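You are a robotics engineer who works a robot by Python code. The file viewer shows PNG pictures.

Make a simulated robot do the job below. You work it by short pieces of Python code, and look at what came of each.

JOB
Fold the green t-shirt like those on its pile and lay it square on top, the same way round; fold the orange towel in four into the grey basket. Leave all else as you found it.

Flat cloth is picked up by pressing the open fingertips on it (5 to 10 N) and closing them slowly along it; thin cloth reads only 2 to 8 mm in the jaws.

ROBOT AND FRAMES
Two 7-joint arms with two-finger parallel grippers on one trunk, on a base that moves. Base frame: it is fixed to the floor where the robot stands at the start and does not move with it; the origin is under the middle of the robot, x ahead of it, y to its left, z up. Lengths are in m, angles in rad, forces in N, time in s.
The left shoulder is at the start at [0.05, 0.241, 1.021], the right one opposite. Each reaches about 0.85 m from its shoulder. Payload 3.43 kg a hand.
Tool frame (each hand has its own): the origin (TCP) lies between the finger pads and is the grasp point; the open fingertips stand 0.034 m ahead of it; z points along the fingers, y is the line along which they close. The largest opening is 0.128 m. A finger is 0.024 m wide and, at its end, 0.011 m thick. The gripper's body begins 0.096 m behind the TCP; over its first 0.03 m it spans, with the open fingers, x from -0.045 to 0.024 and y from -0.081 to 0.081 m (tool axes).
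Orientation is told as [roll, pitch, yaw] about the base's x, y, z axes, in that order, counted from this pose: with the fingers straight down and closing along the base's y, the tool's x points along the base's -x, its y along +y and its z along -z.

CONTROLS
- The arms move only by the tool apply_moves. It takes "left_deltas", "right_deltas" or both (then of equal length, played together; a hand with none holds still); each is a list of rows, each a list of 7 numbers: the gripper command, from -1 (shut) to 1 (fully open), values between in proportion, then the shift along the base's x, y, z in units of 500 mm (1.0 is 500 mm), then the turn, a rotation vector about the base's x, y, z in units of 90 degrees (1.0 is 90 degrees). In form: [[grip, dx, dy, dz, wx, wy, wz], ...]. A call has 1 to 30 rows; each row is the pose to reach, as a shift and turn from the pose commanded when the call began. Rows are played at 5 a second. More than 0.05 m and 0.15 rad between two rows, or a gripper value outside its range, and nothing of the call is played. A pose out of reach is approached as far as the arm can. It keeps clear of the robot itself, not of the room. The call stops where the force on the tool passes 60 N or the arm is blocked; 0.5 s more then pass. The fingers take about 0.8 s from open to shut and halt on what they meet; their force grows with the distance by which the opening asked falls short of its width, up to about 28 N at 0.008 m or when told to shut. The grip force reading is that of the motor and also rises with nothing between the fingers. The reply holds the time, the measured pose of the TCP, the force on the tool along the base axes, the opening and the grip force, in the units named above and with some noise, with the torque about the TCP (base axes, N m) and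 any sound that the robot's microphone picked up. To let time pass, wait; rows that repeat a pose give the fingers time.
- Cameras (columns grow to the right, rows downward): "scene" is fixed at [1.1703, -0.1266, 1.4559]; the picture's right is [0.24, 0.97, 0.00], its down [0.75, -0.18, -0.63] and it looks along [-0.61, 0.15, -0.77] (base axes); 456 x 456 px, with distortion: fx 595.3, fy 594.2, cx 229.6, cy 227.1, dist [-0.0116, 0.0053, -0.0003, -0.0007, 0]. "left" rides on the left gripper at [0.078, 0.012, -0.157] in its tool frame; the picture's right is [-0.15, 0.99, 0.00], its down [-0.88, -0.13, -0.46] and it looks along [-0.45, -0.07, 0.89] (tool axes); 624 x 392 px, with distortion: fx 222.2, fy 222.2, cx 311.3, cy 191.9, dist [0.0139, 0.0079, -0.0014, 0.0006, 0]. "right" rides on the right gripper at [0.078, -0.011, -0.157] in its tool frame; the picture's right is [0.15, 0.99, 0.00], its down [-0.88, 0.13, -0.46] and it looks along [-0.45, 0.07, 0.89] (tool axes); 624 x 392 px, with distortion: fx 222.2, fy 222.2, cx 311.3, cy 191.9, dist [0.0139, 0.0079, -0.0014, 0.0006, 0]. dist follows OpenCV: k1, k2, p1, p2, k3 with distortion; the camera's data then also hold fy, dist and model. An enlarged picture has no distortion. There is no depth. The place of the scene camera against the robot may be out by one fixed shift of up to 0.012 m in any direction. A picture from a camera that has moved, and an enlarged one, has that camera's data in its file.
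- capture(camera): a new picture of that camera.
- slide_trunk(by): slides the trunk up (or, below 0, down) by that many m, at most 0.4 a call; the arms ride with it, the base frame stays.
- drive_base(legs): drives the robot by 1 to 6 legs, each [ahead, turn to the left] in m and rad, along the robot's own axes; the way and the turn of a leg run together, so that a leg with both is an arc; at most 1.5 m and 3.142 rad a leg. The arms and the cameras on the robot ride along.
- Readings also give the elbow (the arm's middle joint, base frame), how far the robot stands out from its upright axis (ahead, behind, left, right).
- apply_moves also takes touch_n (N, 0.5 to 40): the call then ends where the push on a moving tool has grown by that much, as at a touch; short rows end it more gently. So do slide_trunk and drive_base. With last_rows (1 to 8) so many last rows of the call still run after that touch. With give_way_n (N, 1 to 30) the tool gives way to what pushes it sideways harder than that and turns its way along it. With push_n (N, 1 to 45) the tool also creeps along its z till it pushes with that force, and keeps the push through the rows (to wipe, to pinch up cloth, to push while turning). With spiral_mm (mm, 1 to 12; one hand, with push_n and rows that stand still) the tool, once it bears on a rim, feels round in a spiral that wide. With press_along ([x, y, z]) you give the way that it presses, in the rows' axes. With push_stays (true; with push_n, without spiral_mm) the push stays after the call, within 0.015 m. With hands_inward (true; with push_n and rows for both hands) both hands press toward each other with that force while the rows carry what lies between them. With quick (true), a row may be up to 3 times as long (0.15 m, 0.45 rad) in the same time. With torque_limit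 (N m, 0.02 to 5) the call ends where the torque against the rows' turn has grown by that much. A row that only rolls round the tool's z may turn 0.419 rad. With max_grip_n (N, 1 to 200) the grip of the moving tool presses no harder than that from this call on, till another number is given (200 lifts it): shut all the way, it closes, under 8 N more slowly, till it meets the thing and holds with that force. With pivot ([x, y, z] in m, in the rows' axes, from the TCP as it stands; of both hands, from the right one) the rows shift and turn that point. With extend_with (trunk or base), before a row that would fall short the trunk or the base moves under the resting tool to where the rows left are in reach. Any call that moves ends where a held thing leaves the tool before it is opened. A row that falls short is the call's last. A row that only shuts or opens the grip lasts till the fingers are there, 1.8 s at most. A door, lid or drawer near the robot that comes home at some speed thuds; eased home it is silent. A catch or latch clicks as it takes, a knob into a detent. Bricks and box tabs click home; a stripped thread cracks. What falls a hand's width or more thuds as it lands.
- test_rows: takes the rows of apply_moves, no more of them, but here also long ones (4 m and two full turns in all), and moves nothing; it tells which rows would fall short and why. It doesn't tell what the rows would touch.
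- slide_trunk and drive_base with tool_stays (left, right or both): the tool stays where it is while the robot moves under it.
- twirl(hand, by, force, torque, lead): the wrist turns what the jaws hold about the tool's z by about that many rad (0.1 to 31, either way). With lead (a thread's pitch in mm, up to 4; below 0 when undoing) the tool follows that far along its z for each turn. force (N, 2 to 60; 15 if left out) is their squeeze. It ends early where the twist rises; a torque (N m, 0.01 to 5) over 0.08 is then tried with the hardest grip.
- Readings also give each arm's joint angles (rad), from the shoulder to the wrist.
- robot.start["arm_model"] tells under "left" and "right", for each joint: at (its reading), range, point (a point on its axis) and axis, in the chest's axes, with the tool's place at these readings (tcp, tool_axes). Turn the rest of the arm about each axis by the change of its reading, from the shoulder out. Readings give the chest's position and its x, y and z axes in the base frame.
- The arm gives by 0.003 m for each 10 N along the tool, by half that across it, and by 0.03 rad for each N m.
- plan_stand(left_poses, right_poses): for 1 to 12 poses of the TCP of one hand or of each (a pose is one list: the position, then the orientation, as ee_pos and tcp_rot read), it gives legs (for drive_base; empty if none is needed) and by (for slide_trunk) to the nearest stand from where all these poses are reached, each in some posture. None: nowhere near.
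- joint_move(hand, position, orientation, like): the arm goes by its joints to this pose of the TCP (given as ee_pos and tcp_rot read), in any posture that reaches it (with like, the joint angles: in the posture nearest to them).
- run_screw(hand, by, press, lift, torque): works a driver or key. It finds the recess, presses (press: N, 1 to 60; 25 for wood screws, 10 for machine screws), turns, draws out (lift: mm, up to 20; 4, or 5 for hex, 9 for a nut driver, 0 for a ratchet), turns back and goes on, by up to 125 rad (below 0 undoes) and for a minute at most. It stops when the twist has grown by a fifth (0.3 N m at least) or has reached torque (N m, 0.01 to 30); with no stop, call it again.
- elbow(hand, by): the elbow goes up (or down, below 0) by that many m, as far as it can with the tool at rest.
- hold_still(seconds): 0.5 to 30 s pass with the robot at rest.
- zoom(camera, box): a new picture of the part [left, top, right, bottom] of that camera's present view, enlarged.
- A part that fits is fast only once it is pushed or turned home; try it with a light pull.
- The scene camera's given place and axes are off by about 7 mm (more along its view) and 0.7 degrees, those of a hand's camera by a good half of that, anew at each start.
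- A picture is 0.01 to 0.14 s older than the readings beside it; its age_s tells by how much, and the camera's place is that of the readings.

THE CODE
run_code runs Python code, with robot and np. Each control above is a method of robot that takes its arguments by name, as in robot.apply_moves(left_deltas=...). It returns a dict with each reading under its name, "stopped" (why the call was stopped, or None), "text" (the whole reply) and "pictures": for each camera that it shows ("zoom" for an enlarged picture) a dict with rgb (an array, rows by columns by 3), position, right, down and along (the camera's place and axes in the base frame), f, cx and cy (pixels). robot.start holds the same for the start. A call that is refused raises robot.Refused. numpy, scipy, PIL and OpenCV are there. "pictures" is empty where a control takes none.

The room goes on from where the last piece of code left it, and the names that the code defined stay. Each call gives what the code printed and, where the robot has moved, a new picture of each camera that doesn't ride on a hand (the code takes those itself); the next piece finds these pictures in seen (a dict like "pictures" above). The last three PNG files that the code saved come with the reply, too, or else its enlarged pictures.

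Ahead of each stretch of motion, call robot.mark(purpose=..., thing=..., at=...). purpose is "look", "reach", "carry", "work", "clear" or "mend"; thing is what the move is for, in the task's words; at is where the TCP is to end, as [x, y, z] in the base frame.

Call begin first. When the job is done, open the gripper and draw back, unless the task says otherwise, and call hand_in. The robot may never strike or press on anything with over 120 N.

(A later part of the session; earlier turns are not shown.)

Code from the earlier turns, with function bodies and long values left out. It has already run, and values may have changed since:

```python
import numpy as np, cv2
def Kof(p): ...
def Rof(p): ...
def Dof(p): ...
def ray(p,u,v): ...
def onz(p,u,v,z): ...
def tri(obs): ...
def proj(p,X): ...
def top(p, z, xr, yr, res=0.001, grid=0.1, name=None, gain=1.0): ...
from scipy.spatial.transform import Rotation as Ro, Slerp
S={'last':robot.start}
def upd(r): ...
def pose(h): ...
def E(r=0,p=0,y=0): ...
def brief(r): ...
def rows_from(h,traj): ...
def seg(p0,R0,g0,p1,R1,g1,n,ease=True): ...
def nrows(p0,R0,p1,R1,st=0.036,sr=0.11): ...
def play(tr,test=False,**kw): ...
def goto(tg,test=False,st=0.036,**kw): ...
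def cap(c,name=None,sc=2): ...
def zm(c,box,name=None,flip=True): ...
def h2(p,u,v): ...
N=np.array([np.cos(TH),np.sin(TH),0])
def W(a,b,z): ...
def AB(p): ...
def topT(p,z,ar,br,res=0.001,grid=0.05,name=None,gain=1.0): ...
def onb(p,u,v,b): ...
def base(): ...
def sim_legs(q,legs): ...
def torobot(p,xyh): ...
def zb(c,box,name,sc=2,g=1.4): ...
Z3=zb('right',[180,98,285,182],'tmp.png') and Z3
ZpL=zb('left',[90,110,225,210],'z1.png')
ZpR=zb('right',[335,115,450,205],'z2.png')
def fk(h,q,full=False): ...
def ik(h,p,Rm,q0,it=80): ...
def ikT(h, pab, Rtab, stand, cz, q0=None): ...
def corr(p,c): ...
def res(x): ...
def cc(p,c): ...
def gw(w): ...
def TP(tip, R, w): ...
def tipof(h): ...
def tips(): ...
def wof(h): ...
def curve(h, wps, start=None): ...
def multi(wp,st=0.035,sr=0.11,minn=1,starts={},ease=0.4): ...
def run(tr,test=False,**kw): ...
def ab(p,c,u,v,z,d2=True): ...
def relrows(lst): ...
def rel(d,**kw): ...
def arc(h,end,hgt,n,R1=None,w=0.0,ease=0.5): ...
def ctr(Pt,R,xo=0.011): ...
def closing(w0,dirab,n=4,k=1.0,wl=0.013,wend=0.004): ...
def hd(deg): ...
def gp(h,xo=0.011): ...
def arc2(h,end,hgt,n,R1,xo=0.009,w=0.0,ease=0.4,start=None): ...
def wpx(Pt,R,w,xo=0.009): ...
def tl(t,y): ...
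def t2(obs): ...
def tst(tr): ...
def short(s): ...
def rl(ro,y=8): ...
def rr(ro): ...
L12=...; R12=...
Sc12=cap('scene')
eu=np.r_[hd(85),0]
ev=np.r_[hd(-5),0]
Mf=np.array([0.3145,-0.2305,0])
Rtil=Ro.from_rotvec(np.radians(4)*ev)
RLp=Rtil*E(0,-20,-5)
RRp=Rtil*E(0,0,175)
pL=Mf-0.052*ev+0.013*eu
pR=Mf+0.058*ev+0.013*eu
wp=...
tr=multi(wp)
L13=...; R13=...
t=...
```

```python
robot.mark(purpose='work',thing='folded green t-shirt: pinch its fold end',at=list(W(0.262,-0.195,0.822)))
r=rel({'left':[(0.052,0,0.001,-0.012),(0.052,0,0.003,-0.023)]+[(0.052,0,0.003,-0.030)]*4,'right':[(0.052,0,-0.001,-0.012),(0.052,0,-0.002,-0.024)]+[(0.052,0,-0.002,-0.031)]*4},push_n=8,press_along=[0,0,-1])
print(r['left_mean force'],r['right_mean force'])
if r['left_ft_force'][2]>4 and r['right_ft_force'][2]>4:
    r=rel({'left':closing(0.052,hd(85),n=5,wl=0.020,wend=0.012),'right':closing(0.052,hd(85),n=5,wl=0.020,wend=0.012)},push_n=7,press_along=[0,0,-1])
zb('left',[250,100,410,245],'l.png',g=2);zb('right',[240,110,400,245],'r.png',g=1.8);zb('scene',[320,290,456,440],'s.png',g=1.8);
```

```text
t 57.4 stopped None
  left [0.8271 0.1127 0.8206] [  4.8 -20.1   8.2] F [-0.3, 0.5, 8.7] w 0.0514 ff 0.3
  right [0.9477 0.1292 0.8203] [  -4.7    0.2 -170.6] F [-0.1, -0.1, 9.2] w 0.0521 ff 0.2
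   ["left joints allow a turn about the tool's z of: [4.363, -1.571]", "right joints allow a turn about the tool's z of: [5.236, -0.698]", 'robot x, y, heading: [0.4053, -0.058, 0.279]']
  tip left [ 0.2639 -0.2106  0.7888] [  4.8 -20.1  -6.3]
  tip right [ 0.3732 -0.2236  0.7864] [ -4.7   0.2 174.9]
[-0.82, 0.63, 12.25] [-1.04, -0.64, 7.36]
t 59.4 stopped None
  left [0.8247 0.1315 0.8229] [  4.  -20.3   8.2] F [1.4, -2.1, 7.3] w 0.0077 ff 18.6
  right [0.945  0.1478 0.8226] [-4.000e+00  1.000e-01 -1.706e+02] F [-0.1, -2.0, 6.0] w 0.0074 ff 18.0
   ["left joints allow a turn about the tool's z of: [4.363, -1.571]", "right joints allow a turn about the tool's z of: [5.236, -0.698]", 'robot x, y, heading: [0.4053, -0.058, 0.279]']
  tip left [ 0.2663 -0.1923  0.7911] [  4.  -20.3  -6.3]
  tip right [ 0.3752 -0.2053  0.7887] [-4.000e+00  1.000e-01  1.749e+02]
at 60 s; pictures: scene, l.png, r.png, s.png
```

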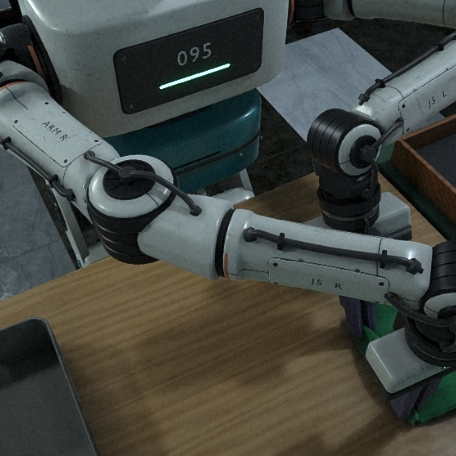

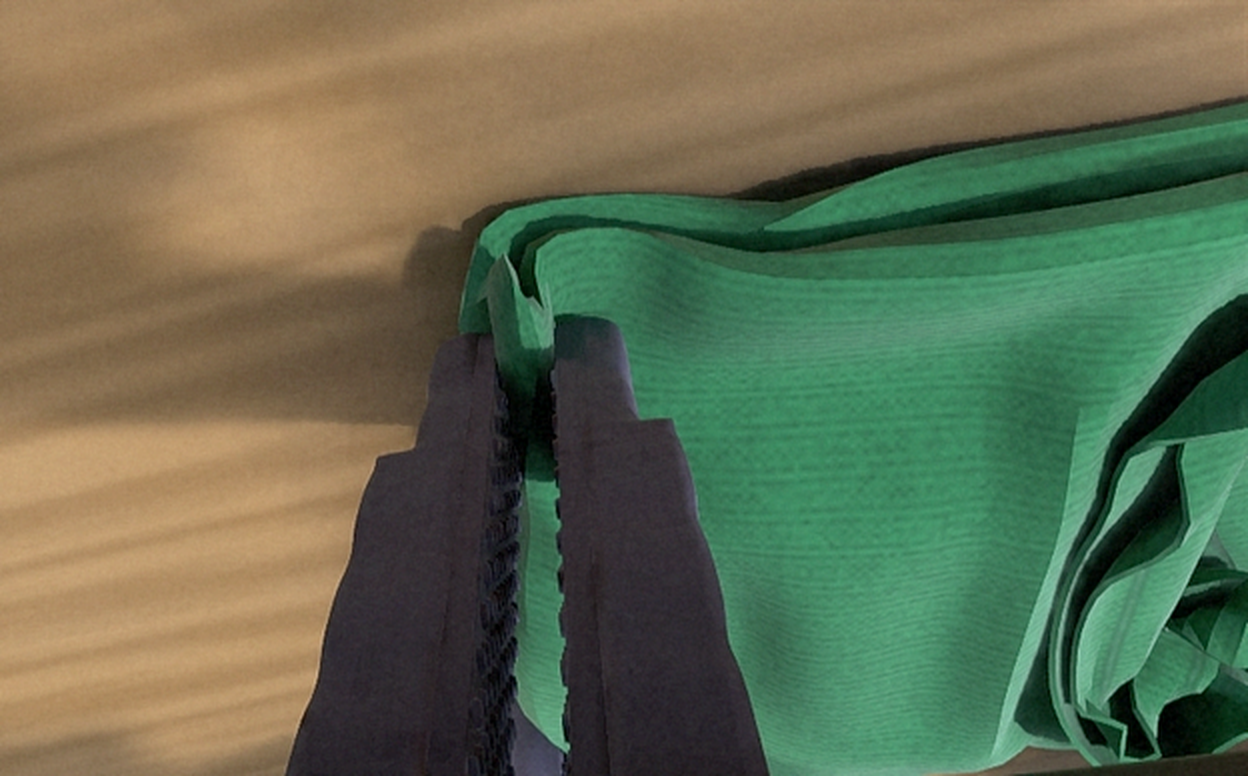

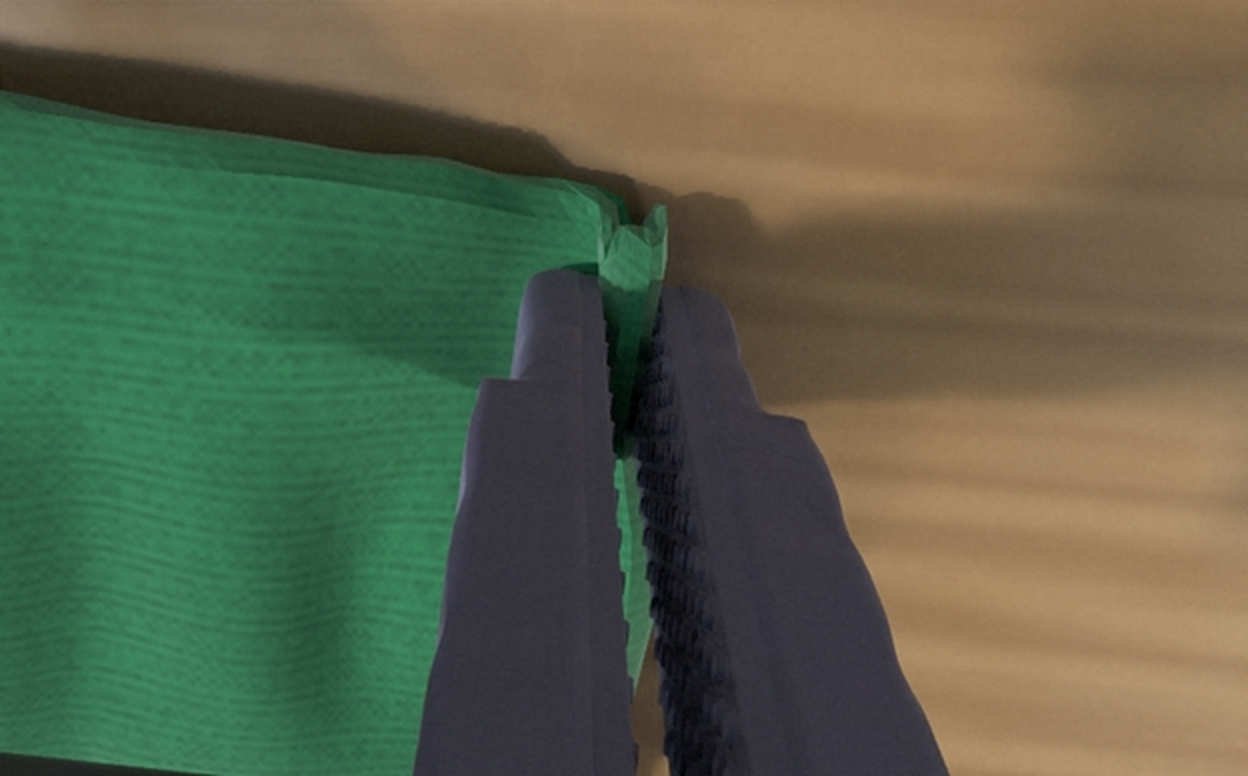

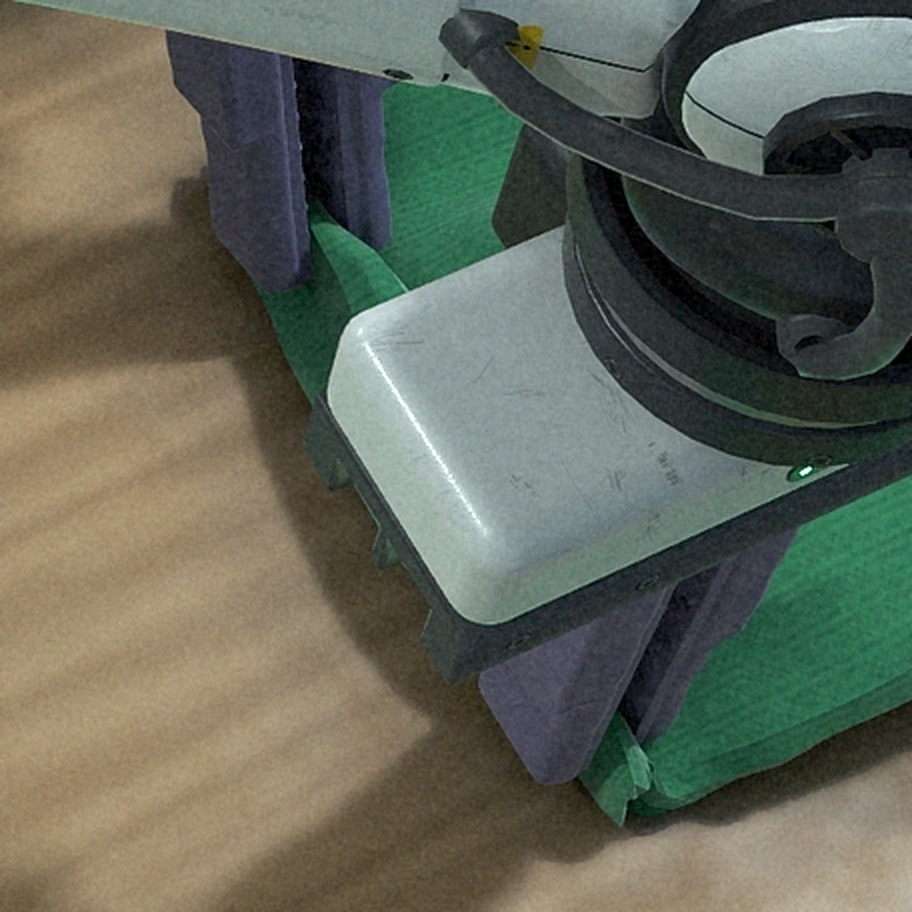

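```python
tL0,RL0=tipof('left');tR0,RR0=tipof('right');M0=(tL0+tR0)/2
GR={'left':(tL0-M0,RL0),'right':(tR0-M0,RR0)}
def both(M,yaw,tilt=0):
    # packet pose: middle of the two tips at M, turned by yaw from the pick-up, then tilted about the table's b axis
    Rr=E(0,tilt,0)*E(0,0,yaw)
    return {h:(np.array(M)+Rr.apply(o),Rr*R,0) for h,(o,R) in GR.items()}
def bw(lst): 
    l=[both(*x) for x in lst];return {h:[q[h] for q in l] for h in ['left','right']}
print(M0,tR0-tL0)
robot.mark(purpose='carry',thing='folded green t-shirt',at=list(W(0.22,-0.29,1.14)))
r=upd(robot.slide_trunk(by=0.15));brief(r);tips()
Mn=(tipof('left')[0]+tipof('right')[0])/2
wp=bw([(Mn+[-0.01,-0.01,0.07],-5),(Mn+[-0.05,-0.04,0.135],-35),((0.22,-0.285,1.105),-83)])
tr=multi(wp);t=tst(tr);print(len(tr['left']),t)
if 'every row' in t:
    r=run(tr)
L14=cap('left','l.png');R14=cap('right','r.png');Sc14=cap('scene','s.png')
```

```text
[ 0.32077959 -0.19880588  0.78988483] [ 0.10888202 -0.01304954 -0.00240299]
t 62.6 stopped None
  left [0.8238 0.1334 0.9681] [  4.2 -19.8   8.2] F [0.6, -0.9, -1.3] w 0.0071 ff 16.9
  right [0.945  0.1486 0.9686] [  -3.9    0.  -170.6] F [0.2, 0.4, -1.7] w 0.0071 ff 17.3
   ['robot x, y, heading: [0.4053, -0.058, 0.279]']
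  tip left [ 0.2657 -0.1901  0.9362] [  4.2 -19.8  -6.3]
  tip right [ 0.3753 -0.2046  0.9347] [ -3.9   0.  174.9]
15 every row is in reach
t 66.4 stopped None
  left [0.795  0.0977 1.1387] [  4.  -20.5 -74.9] F [-0.6, 0.3, -1.0] w 0.0069 ff 16.7
  right [ 0.8257 -0.0199  1.1385] [-4.000e+00 -1.000e-01  1.065e+02] F [-0.5, 1.6, 0.5] w 0.0069 ff 16.4
   ["left joints allow a turn about the tool's z of: [2.793, -3.84]", "right joints allow a turn about the tool's z of: [3.84, -2.793]", 'robot x, y, heading: [0.4053, -0.058, 0.279]']
  tip left [ 0.2197 -0.2305  1.1069] [  4.  -20.5 -89.4]
  tip right [ 0.2198 -0.34    1.1046] [-4.  -0.1 92. ]
at 68 s; pictures: scene, l.png, r.png, s.png
```

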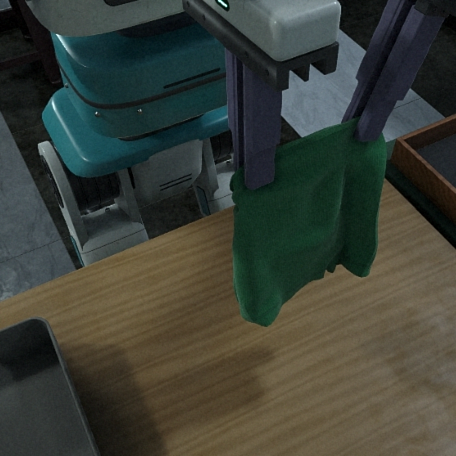

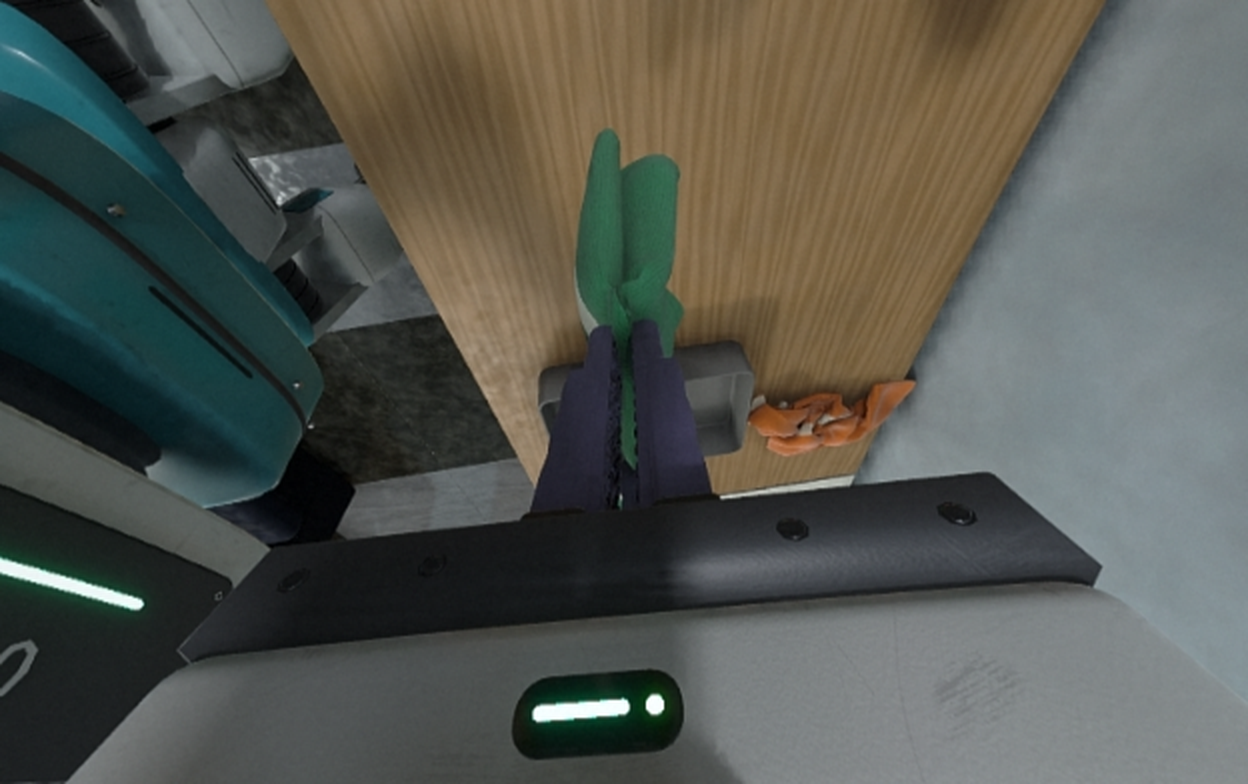

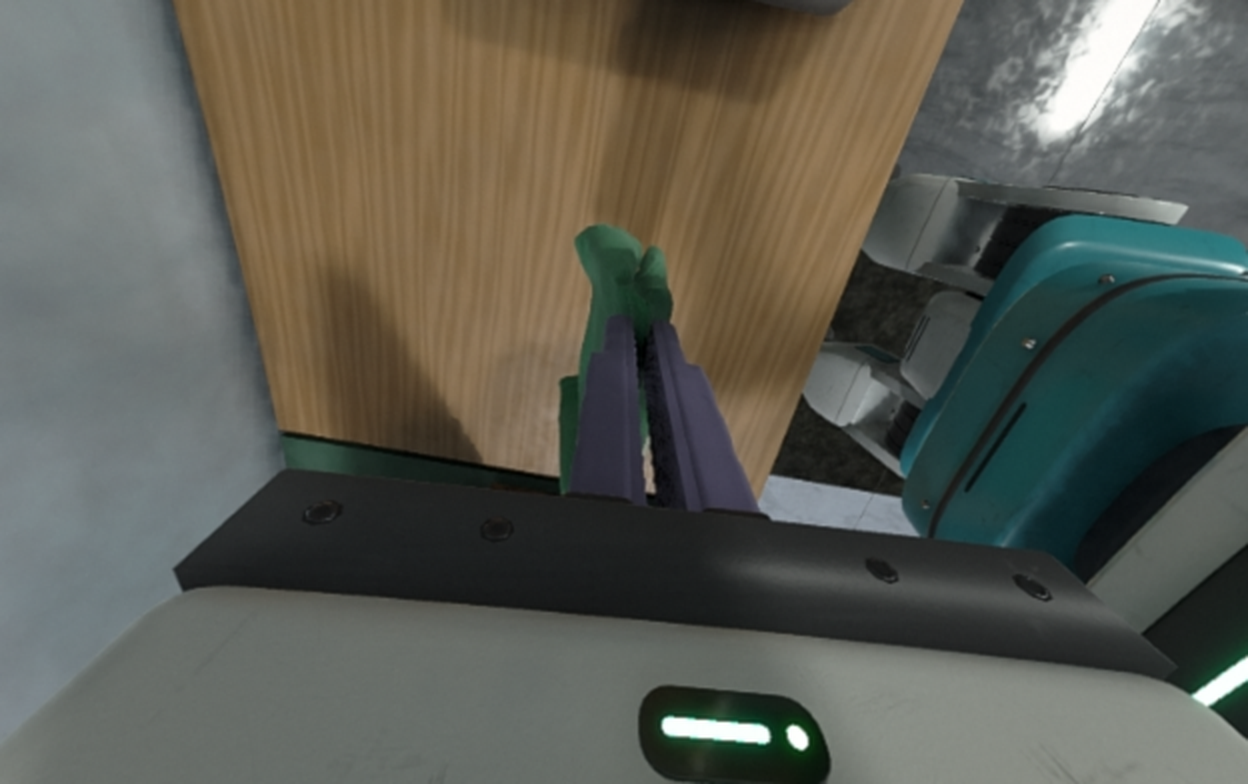

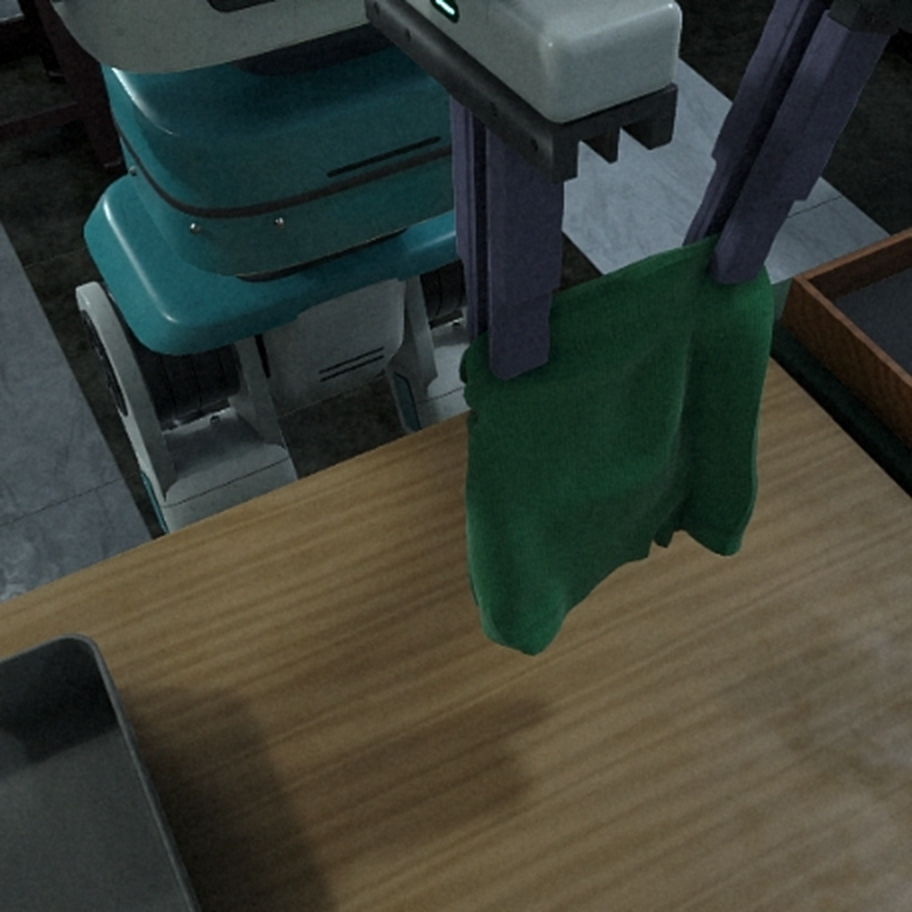

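```python
ZS14=zb('scene',[210,100,410,340],'s.png',g=2.2);ZL14=zb('left',[260,50,380,190],'l.png',g=1.5);ZR14=zb('right',[260,100,370,220],'r.png',g=1.5)
def ona(p,c,u,v,a):
    o,d=ray(cc(p,c),(u+0.5)/2-0.5,(v+0.5)/2-0.5); s=(a-AB(o)[0])/(d@N); return np.round(AB(o+s*d),3)
for a in [0.22,0.24]: print([ona(Sc14,'scene',u,v,a) for u,v in [(532,655),(733,555),(655,543),(468,520),(770,370)]])
for k,o in {'tipL':[(Z3,'right',647,128),(ZpL,'left',296,177),(ZpR,'right',663,185)],'tipR':[(Z3,'right',276,173),(ZpL,'left',161,346),(ZpR,'right',326,324)],
 'hemL':[(Z3,'right',855,160),(ZpL,'left',453,128),(ZpR,'right',847,150)],'shR':[(Z3,'right',196,285),(ZpL,'left',190,445),(ZpR,'right',251,437)],
 'farL':[(Z3,'right',1065,700),(ZpL,'left',1054,520),(ZpR,'right',1006,571)],'farR':[(ZpL,'left',785,709),(ZpR,'right',503,715)]}.items(): print(k,t2(o))
from scipy.optimize import fsolve
q=base();print(q,S['last']['stands out'])
def plan3(q,goal,back,h1,d3):
    # reverse arc to heading h1, straight, forward arc to the goal heading
    f=lambda x: sim_legs(q,[[x[0],h1-q[2]],[x[1],0],[d3,goal[2]-h1]])[:2]-goal[:2]
    x=fsolve(f,[-back,0.3]);return [[float(x[0]),float(h1-q[2])],[float(x[1]),0.],[d3,float(goal[2]-h1)]]
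for h1,d3 in [(-1.2,0.15),(-1.4,0.12),(-1.55,0.1),(-1.55,0.06)]:
    lg=plan3(q,np.array([-0.205,-0.70,0.0]),0.1,h1,d3);print(np.round(lg,3).tolist(),[np.round(sim_legs(q,lg[:i]),3) for i in (1,2,3)])
```

```text
[array([ 0.22 , -0.311,  0.826]), array([ 0.22 , -0.161,  0.834]), array([ 0.22 , -0.231,  0.892]), array([ 0.22 , -0.358,  0.993]), array([ 0.22 , -0.178,  1.013])]
[array([ 0.24 , -0.325,  0.868]), array([ 0.24 , -0.185,  0.875]), array([ 0.24 , -0.251,  0.929]), array([ 0.24 , -0.369,  1.024]), array([ 0.24 , -0.201,  1.043])]
tipL (array([ 0.0642, -0.8465,  0.8119]), array([0.0008, 0.0008, 0.0007]))
tipR (array([ 0.0695, -0.945 ,  0.8117]), array([0.0012, 0.001 , 0.001 ]))
hemL (array([ 0.0813, -0.8025,  0.8057]), array([0.0008, 0.0009, 0.0004]))
shR (array([ 0.0939, -0.9795,  0.8189]), array([0.001 , 0.0027, 0.0018]))
farL (array([ 0.275 , -0.7957,  0.8158]), array([0.0007, 0.0002, 0.0006]))
farR (array([ 0.2839, -0.966 ,  0.8164]), array([0.0002, 0.0002]))
[-0.19909695 -0.27180782  0.02592726] [0.48, 0.28, 0.46, 0.42]
[[-0.445, -1.226], [0.622, 0.0], [0.15, 1.2]] [array([-0.547, -0.04 , -1.2  ]), array([-0.322, -0.62 , -1.2  ]), array([-0.205, -0.7  ,  0.   ])]
[[-0.25, -1.426], [0.51, 0.0], [0.12, 1.4]] [array([-0.376, -0.127, -1.4  ]), array([-0.289, -0.629, -1.4  ]), array([-0.205, -0.7  ,  0.   ])]
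[[-0.122, -1.576], [0.441, 0.0], [0.1, 1.55]] [array([-0.279, -0.196, -1.55 ]), array([-0.27 , -0.637, -1.55 ]), array([-0.205, -0.7  ,  0.   ])]
[[-0.083, -1.576], [0.442, 0.0], [0.06, 1.55]] [array([-0.253, -0.22 , -1.55 ]), array([-0.244, -0.662, -1.55 ]), array([-0.205, -0.7  ,  0.   ])]
at 69 s; pictures: s.png, l.png, r.png
```

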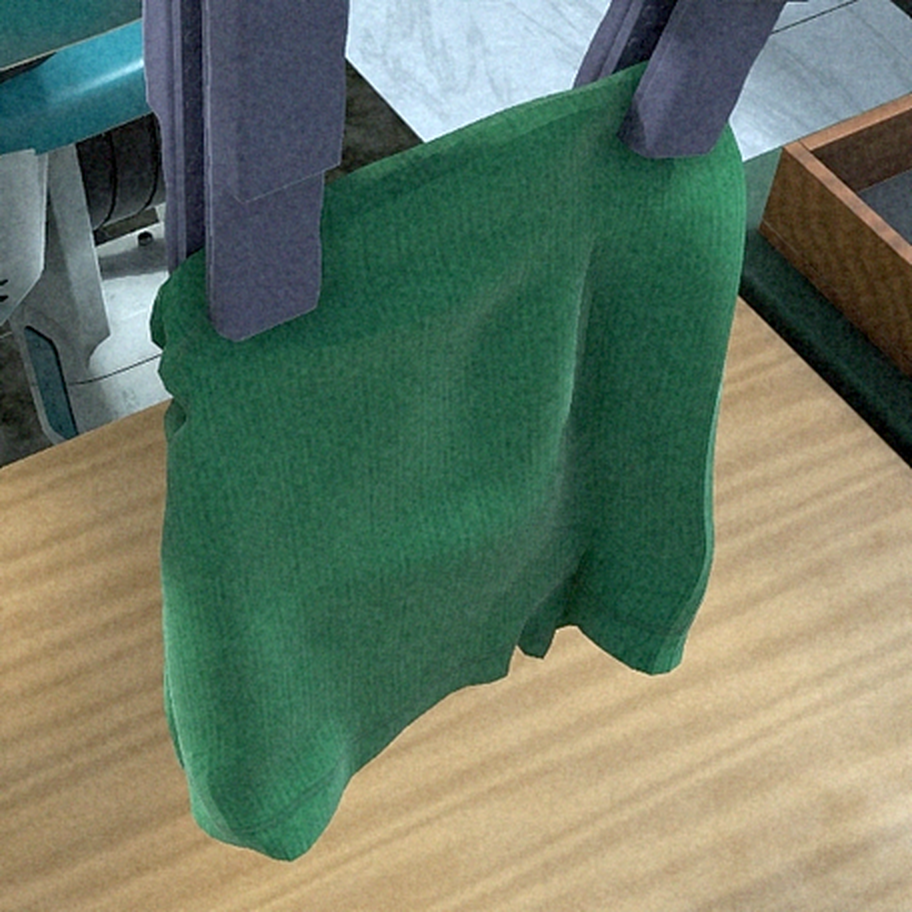

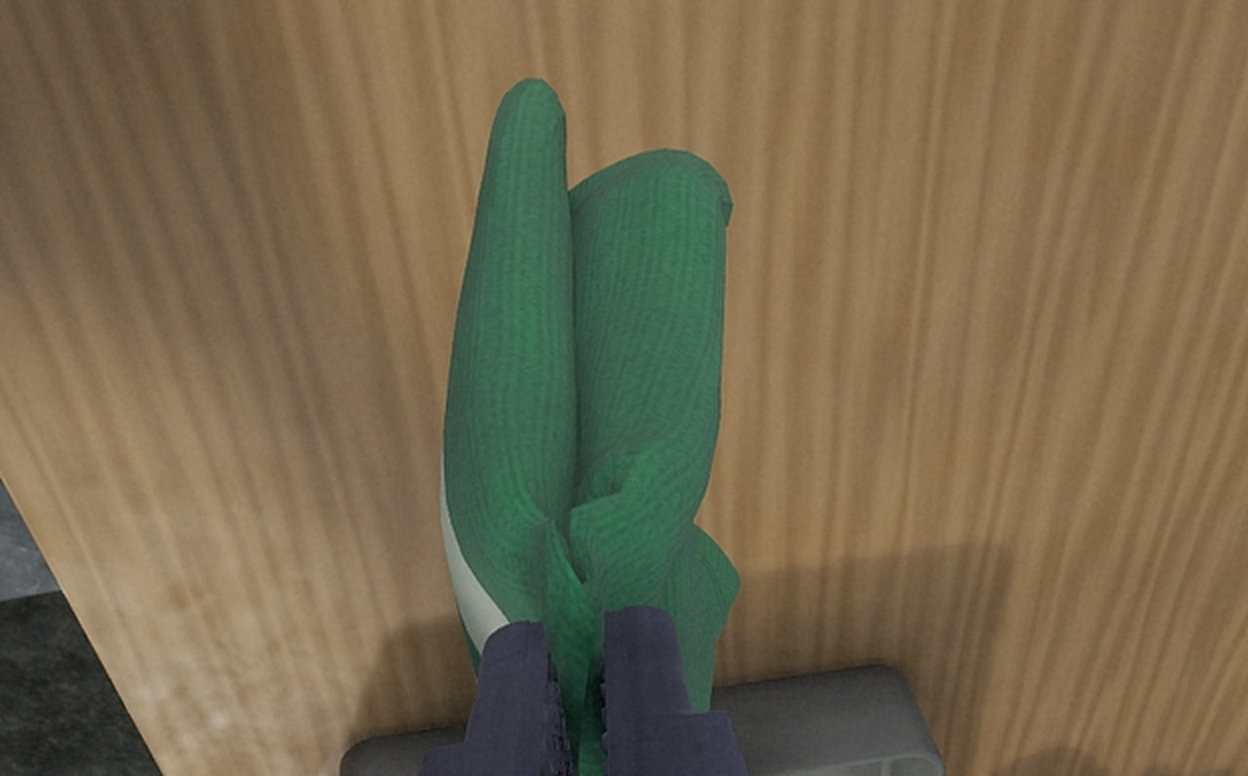

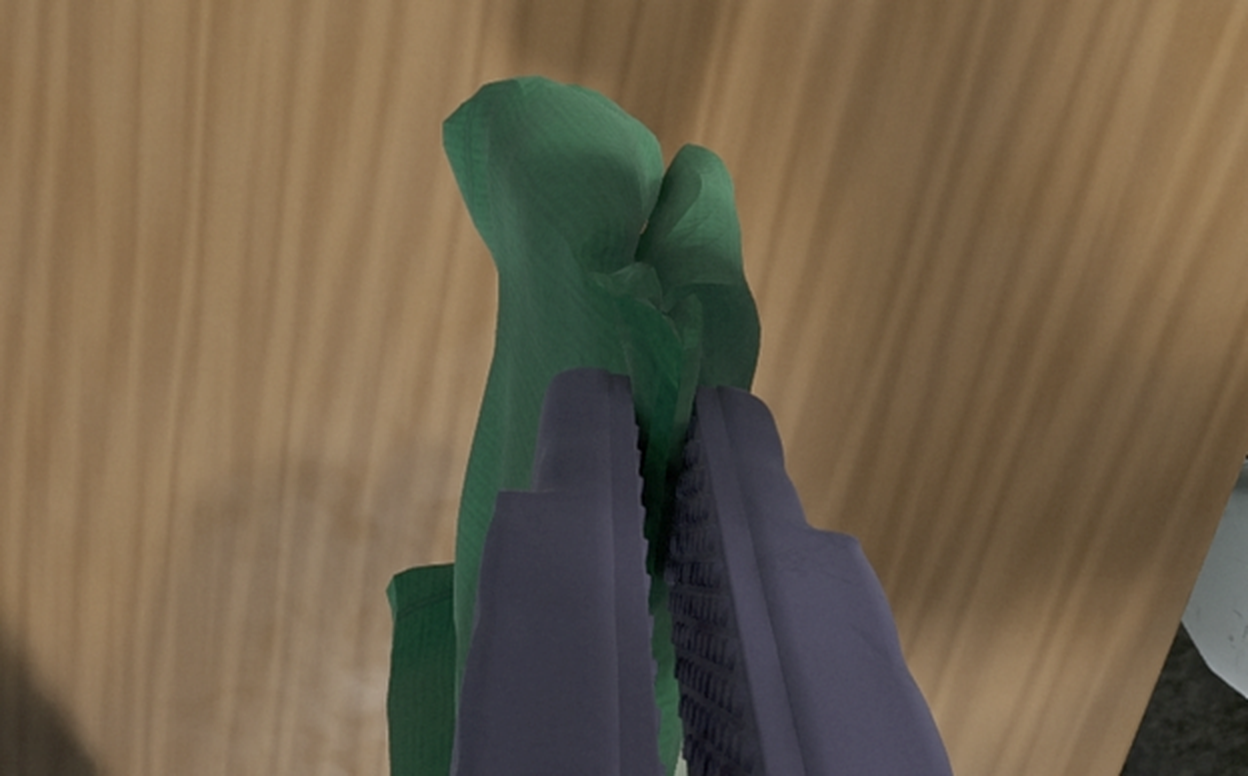

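```python
lg=plan3(base(),np.array([-0.205,-0.70,-0.10]),0.1,-1.5,0.10);print(lg,[np.round(sim_legs(base(),lg[:i]),3) for i in (1,2,3)])
robot.mark(purpose='carry',thing='folded green t-shirt, to its pile',at=list(W(0.21,-0.755,1.14)))
r=upd(robot.drive_base(legs=lg));brief(r);tips();print(base())
L15=cap('left','l.png');R15=cap('right','r.png')
```

```text
[[-0.152514188032132, -1.5259272584608223], [0.45616065452192484, 0.0], [0.1, 1.4]] [array([-0.301, -0.179, -1.5  ]), array([-0.269, -0.634, -1.5  ]), array([-0.205, -0.7  , -0.1  ])]
t 78.9 stopped None
  left [ 0.9346 -0.3346  1.1389] [  3.9 -20.  -77.5] F [-0.3, -0.5, 0.6] w 0.0067 ff 15.6
  right [ 0.9595 -0.4528  1.1386] [-4.100e+00  1.000e-01  1.038e+02] F [0.1, 1.8, 0.1] w 0.0066 ff 16.0
   ['robot x, y, heading: [0.5382, -0.4711, 0.22]']
  tip left [ 0.246  -0.6838  1.107 ] [  3.9 -20.  -92. ]
  tip right [ 0.241  -0.7929  1.1047] [-4.1  0.1 89.3]
[-0.17386211 -0.70502512 -0.03307274]
at 80 s; pictures: scene, l.png, r.png
```

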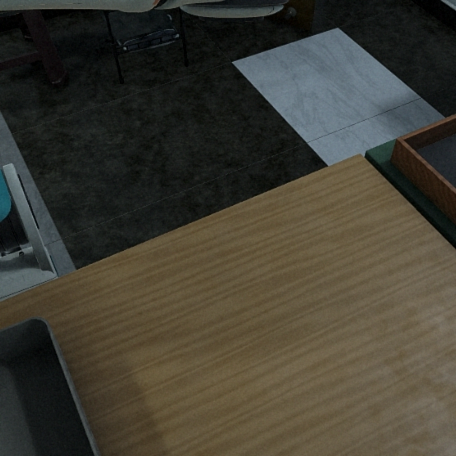

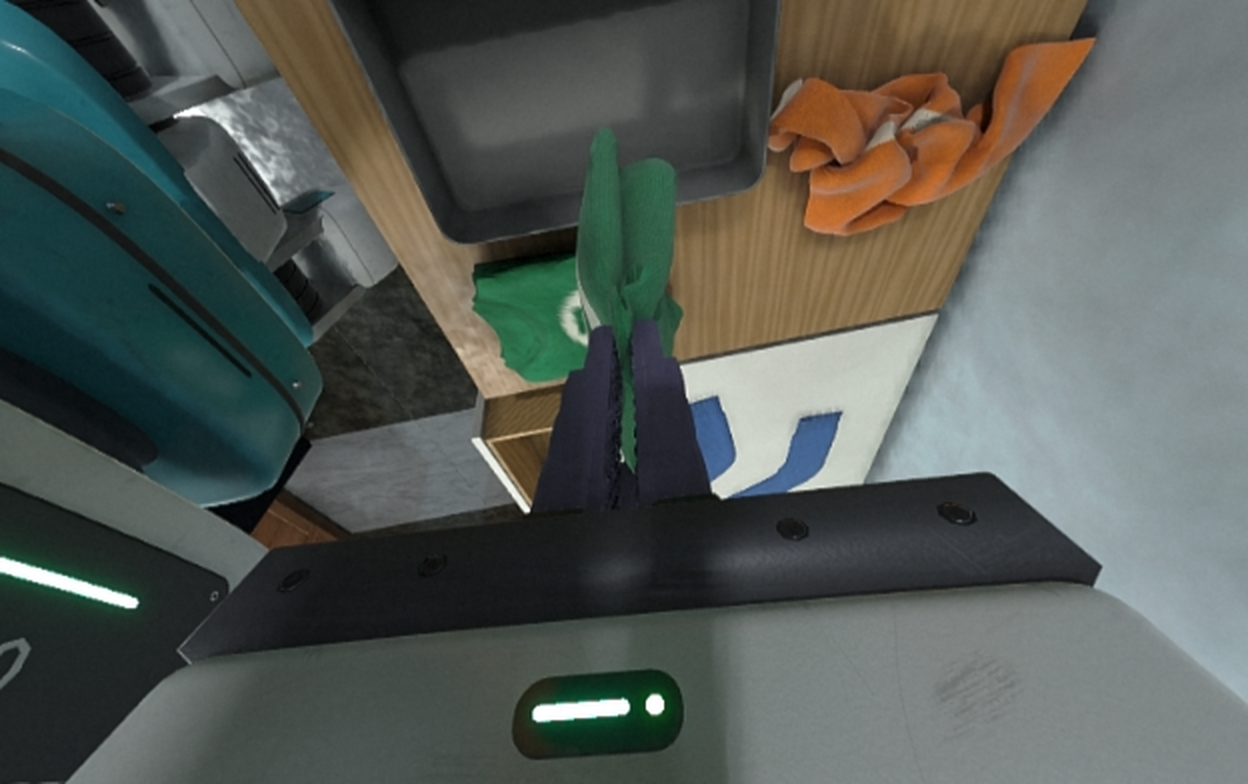

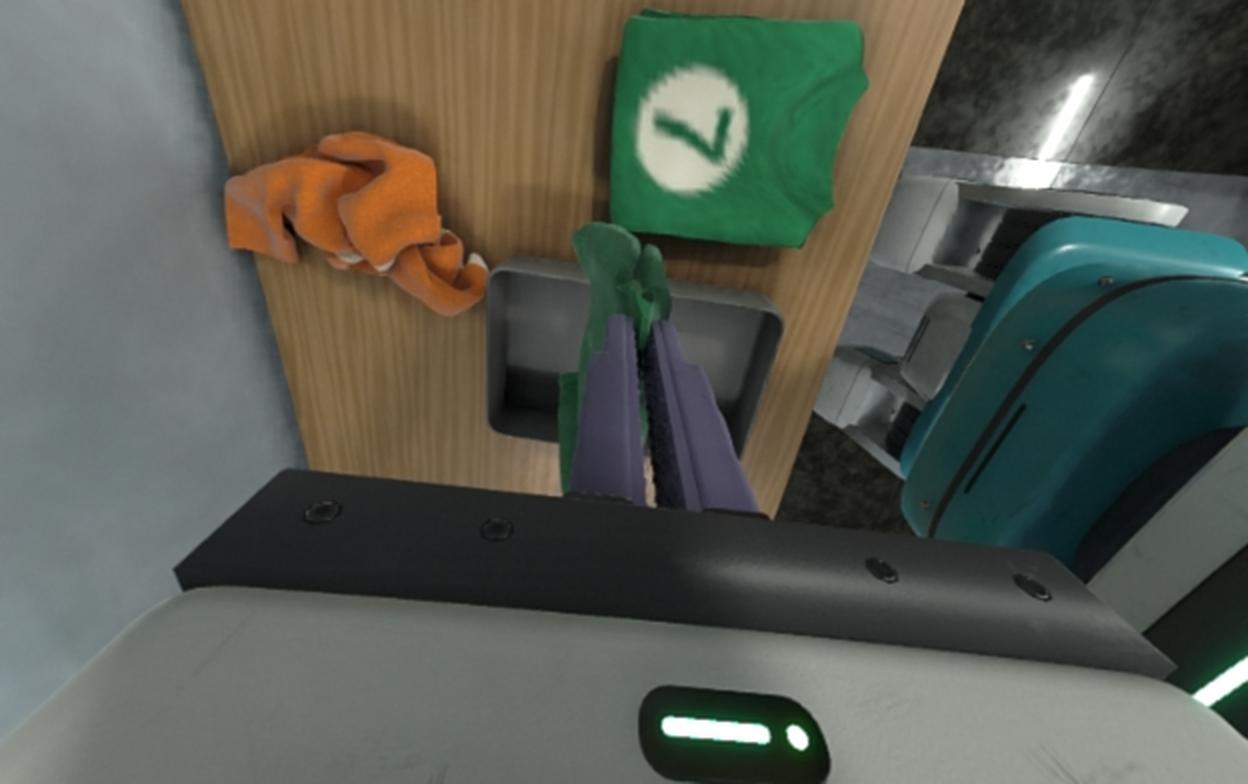

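```python
ZP15=zb('right',[290,0,450,135],'tmp.png');ZT15R=zb('right',[100,50,260,170],'t1.png',g=1.2);ZT15L=zb('left',[375,5,555,130],'t2.png',g=1.2)
topT(cc(ZP15,'right'),0.817,(0.0,0.35),(-1.05,-0.75),0.0004,grid=0.025,name='a.png',gain=1.4);
```

```text
at 80 s; pictures: t1.png, t2.png, a.png
```

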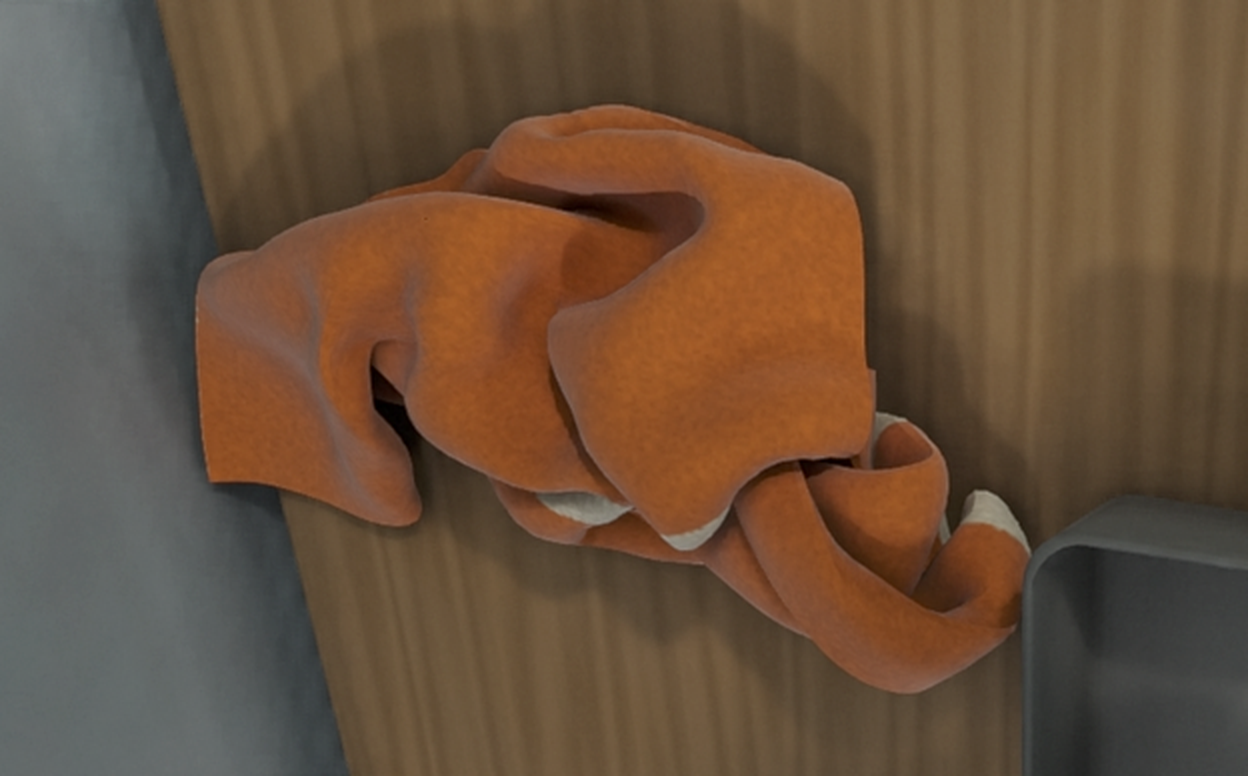

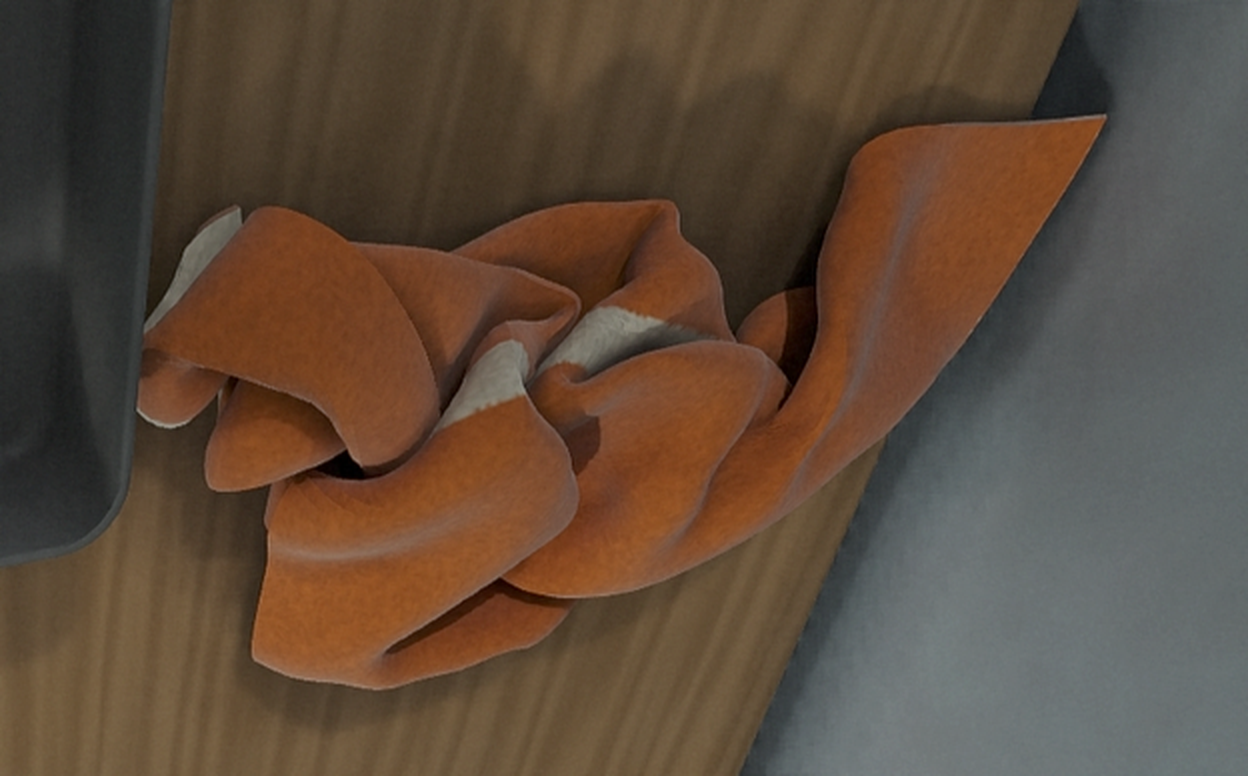

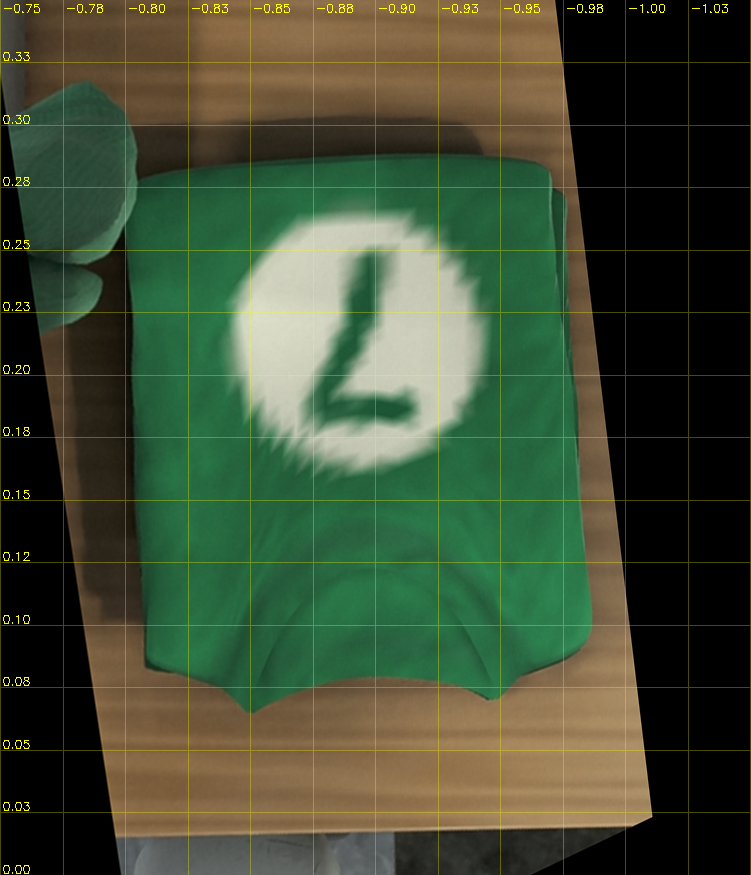

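```python
def pb(a): return -0.897+(a-0.09)*0.058-0.0035
YW=-79.8
ph1=[((0.17,-0.84,1.105),-82.5,10),((0.052,pb(0.052),1.07),YW,24)]
ph2=[((0.048,pb(0.048),1.025),YW,24),((0.085,pb(0.085),0.993),YW,25),((0.135,pb(0.135),0.952),YW,27),((0.185,pb(0.185),0.908),YW,29),((0.232,pb(0.232),0.866),YW,31),((0.260,pb(0.26),0.840),YW,32)]
tr1=multi(bw(ph1));e=both(*ph1[-1])
tr2=multi(bw(ph2),st=0.022,starts=e)
print(len(tr1['left']),len(tr2['left']),tst({h:tr1[h]+tr2[h] for h in tr1}))
print(both(*ph2[-1]),both(*ph2[-1])['right'][1].apply([0,0,0.27]))
```

```text
8 15 every row is in reach
{'left': (array([ 0.25790681, -0.83590396,  0.84272475]), Rotation.from_matrix(array([[ 0.2377087 ,  0.87738867,  0.41675377],
                            [-0.93582894,  0.09192219,  0.34025654],
                            [ 0.26022831, -0.47089217,  0.84293641]])), 0), 'right': (array([ 0.26209319, -0.94537604,  0.83727525]), Rotation.from_matrix(array([[-0.07605075, -0.8797107 ,  0.46938828],
                            [ 0.99608059, -0.08835062, -0.00419761],
                            [ 0.04516343,  0.46722933,  0.88298189]])), 0)} [ 0.12673484 -0.00113335  0.23840511]
at 80 s; pictures: scene
```

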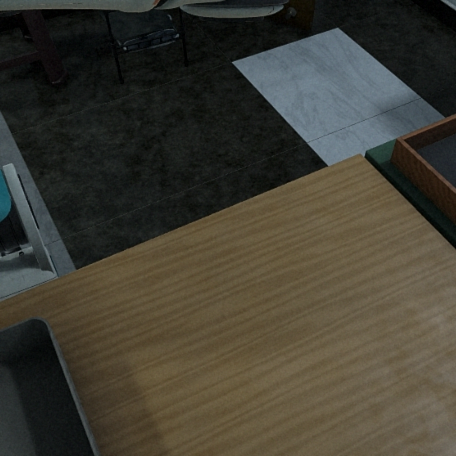

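```python
robot.mark(purpose='carry',thing='folded green t-shirt, onto its pile',at=list(tr2['right'][-1][0]))
r=run(tr1)
L16=cap('left','l.png');R16=cap('right','r.png')
```

```text
t 82.0 stopped None
  left [ 0.7962 -0.5399  1.1029] [-21.  -17.  -63.3] F [0.1, -0.6, 0.9] w 0.0066 ff 15.6
  right [ 0.8334 -0.6552  1.0995] [ 19.7  -2.  109. ] F [0.2, -1.4, 0.4] w 0.0064 ff 15.4
   ["left joints allow a turn about the tool's z of: [3.491, -3.142]", "right joints allow a turn about the tool's z of: [3.84, -2.618]", 'robot x, y, heading: [0.5382, -0.4711, 0.22]']
  tip left [ 0.0488 -0.8479  1.0725] [-21.  -17.  -77.8]
  tip right [ 0.0543 -0.957   1.0675] [19.7 -2.  94.5]
at 83 s; pictures: scene, l.png, r.png
```

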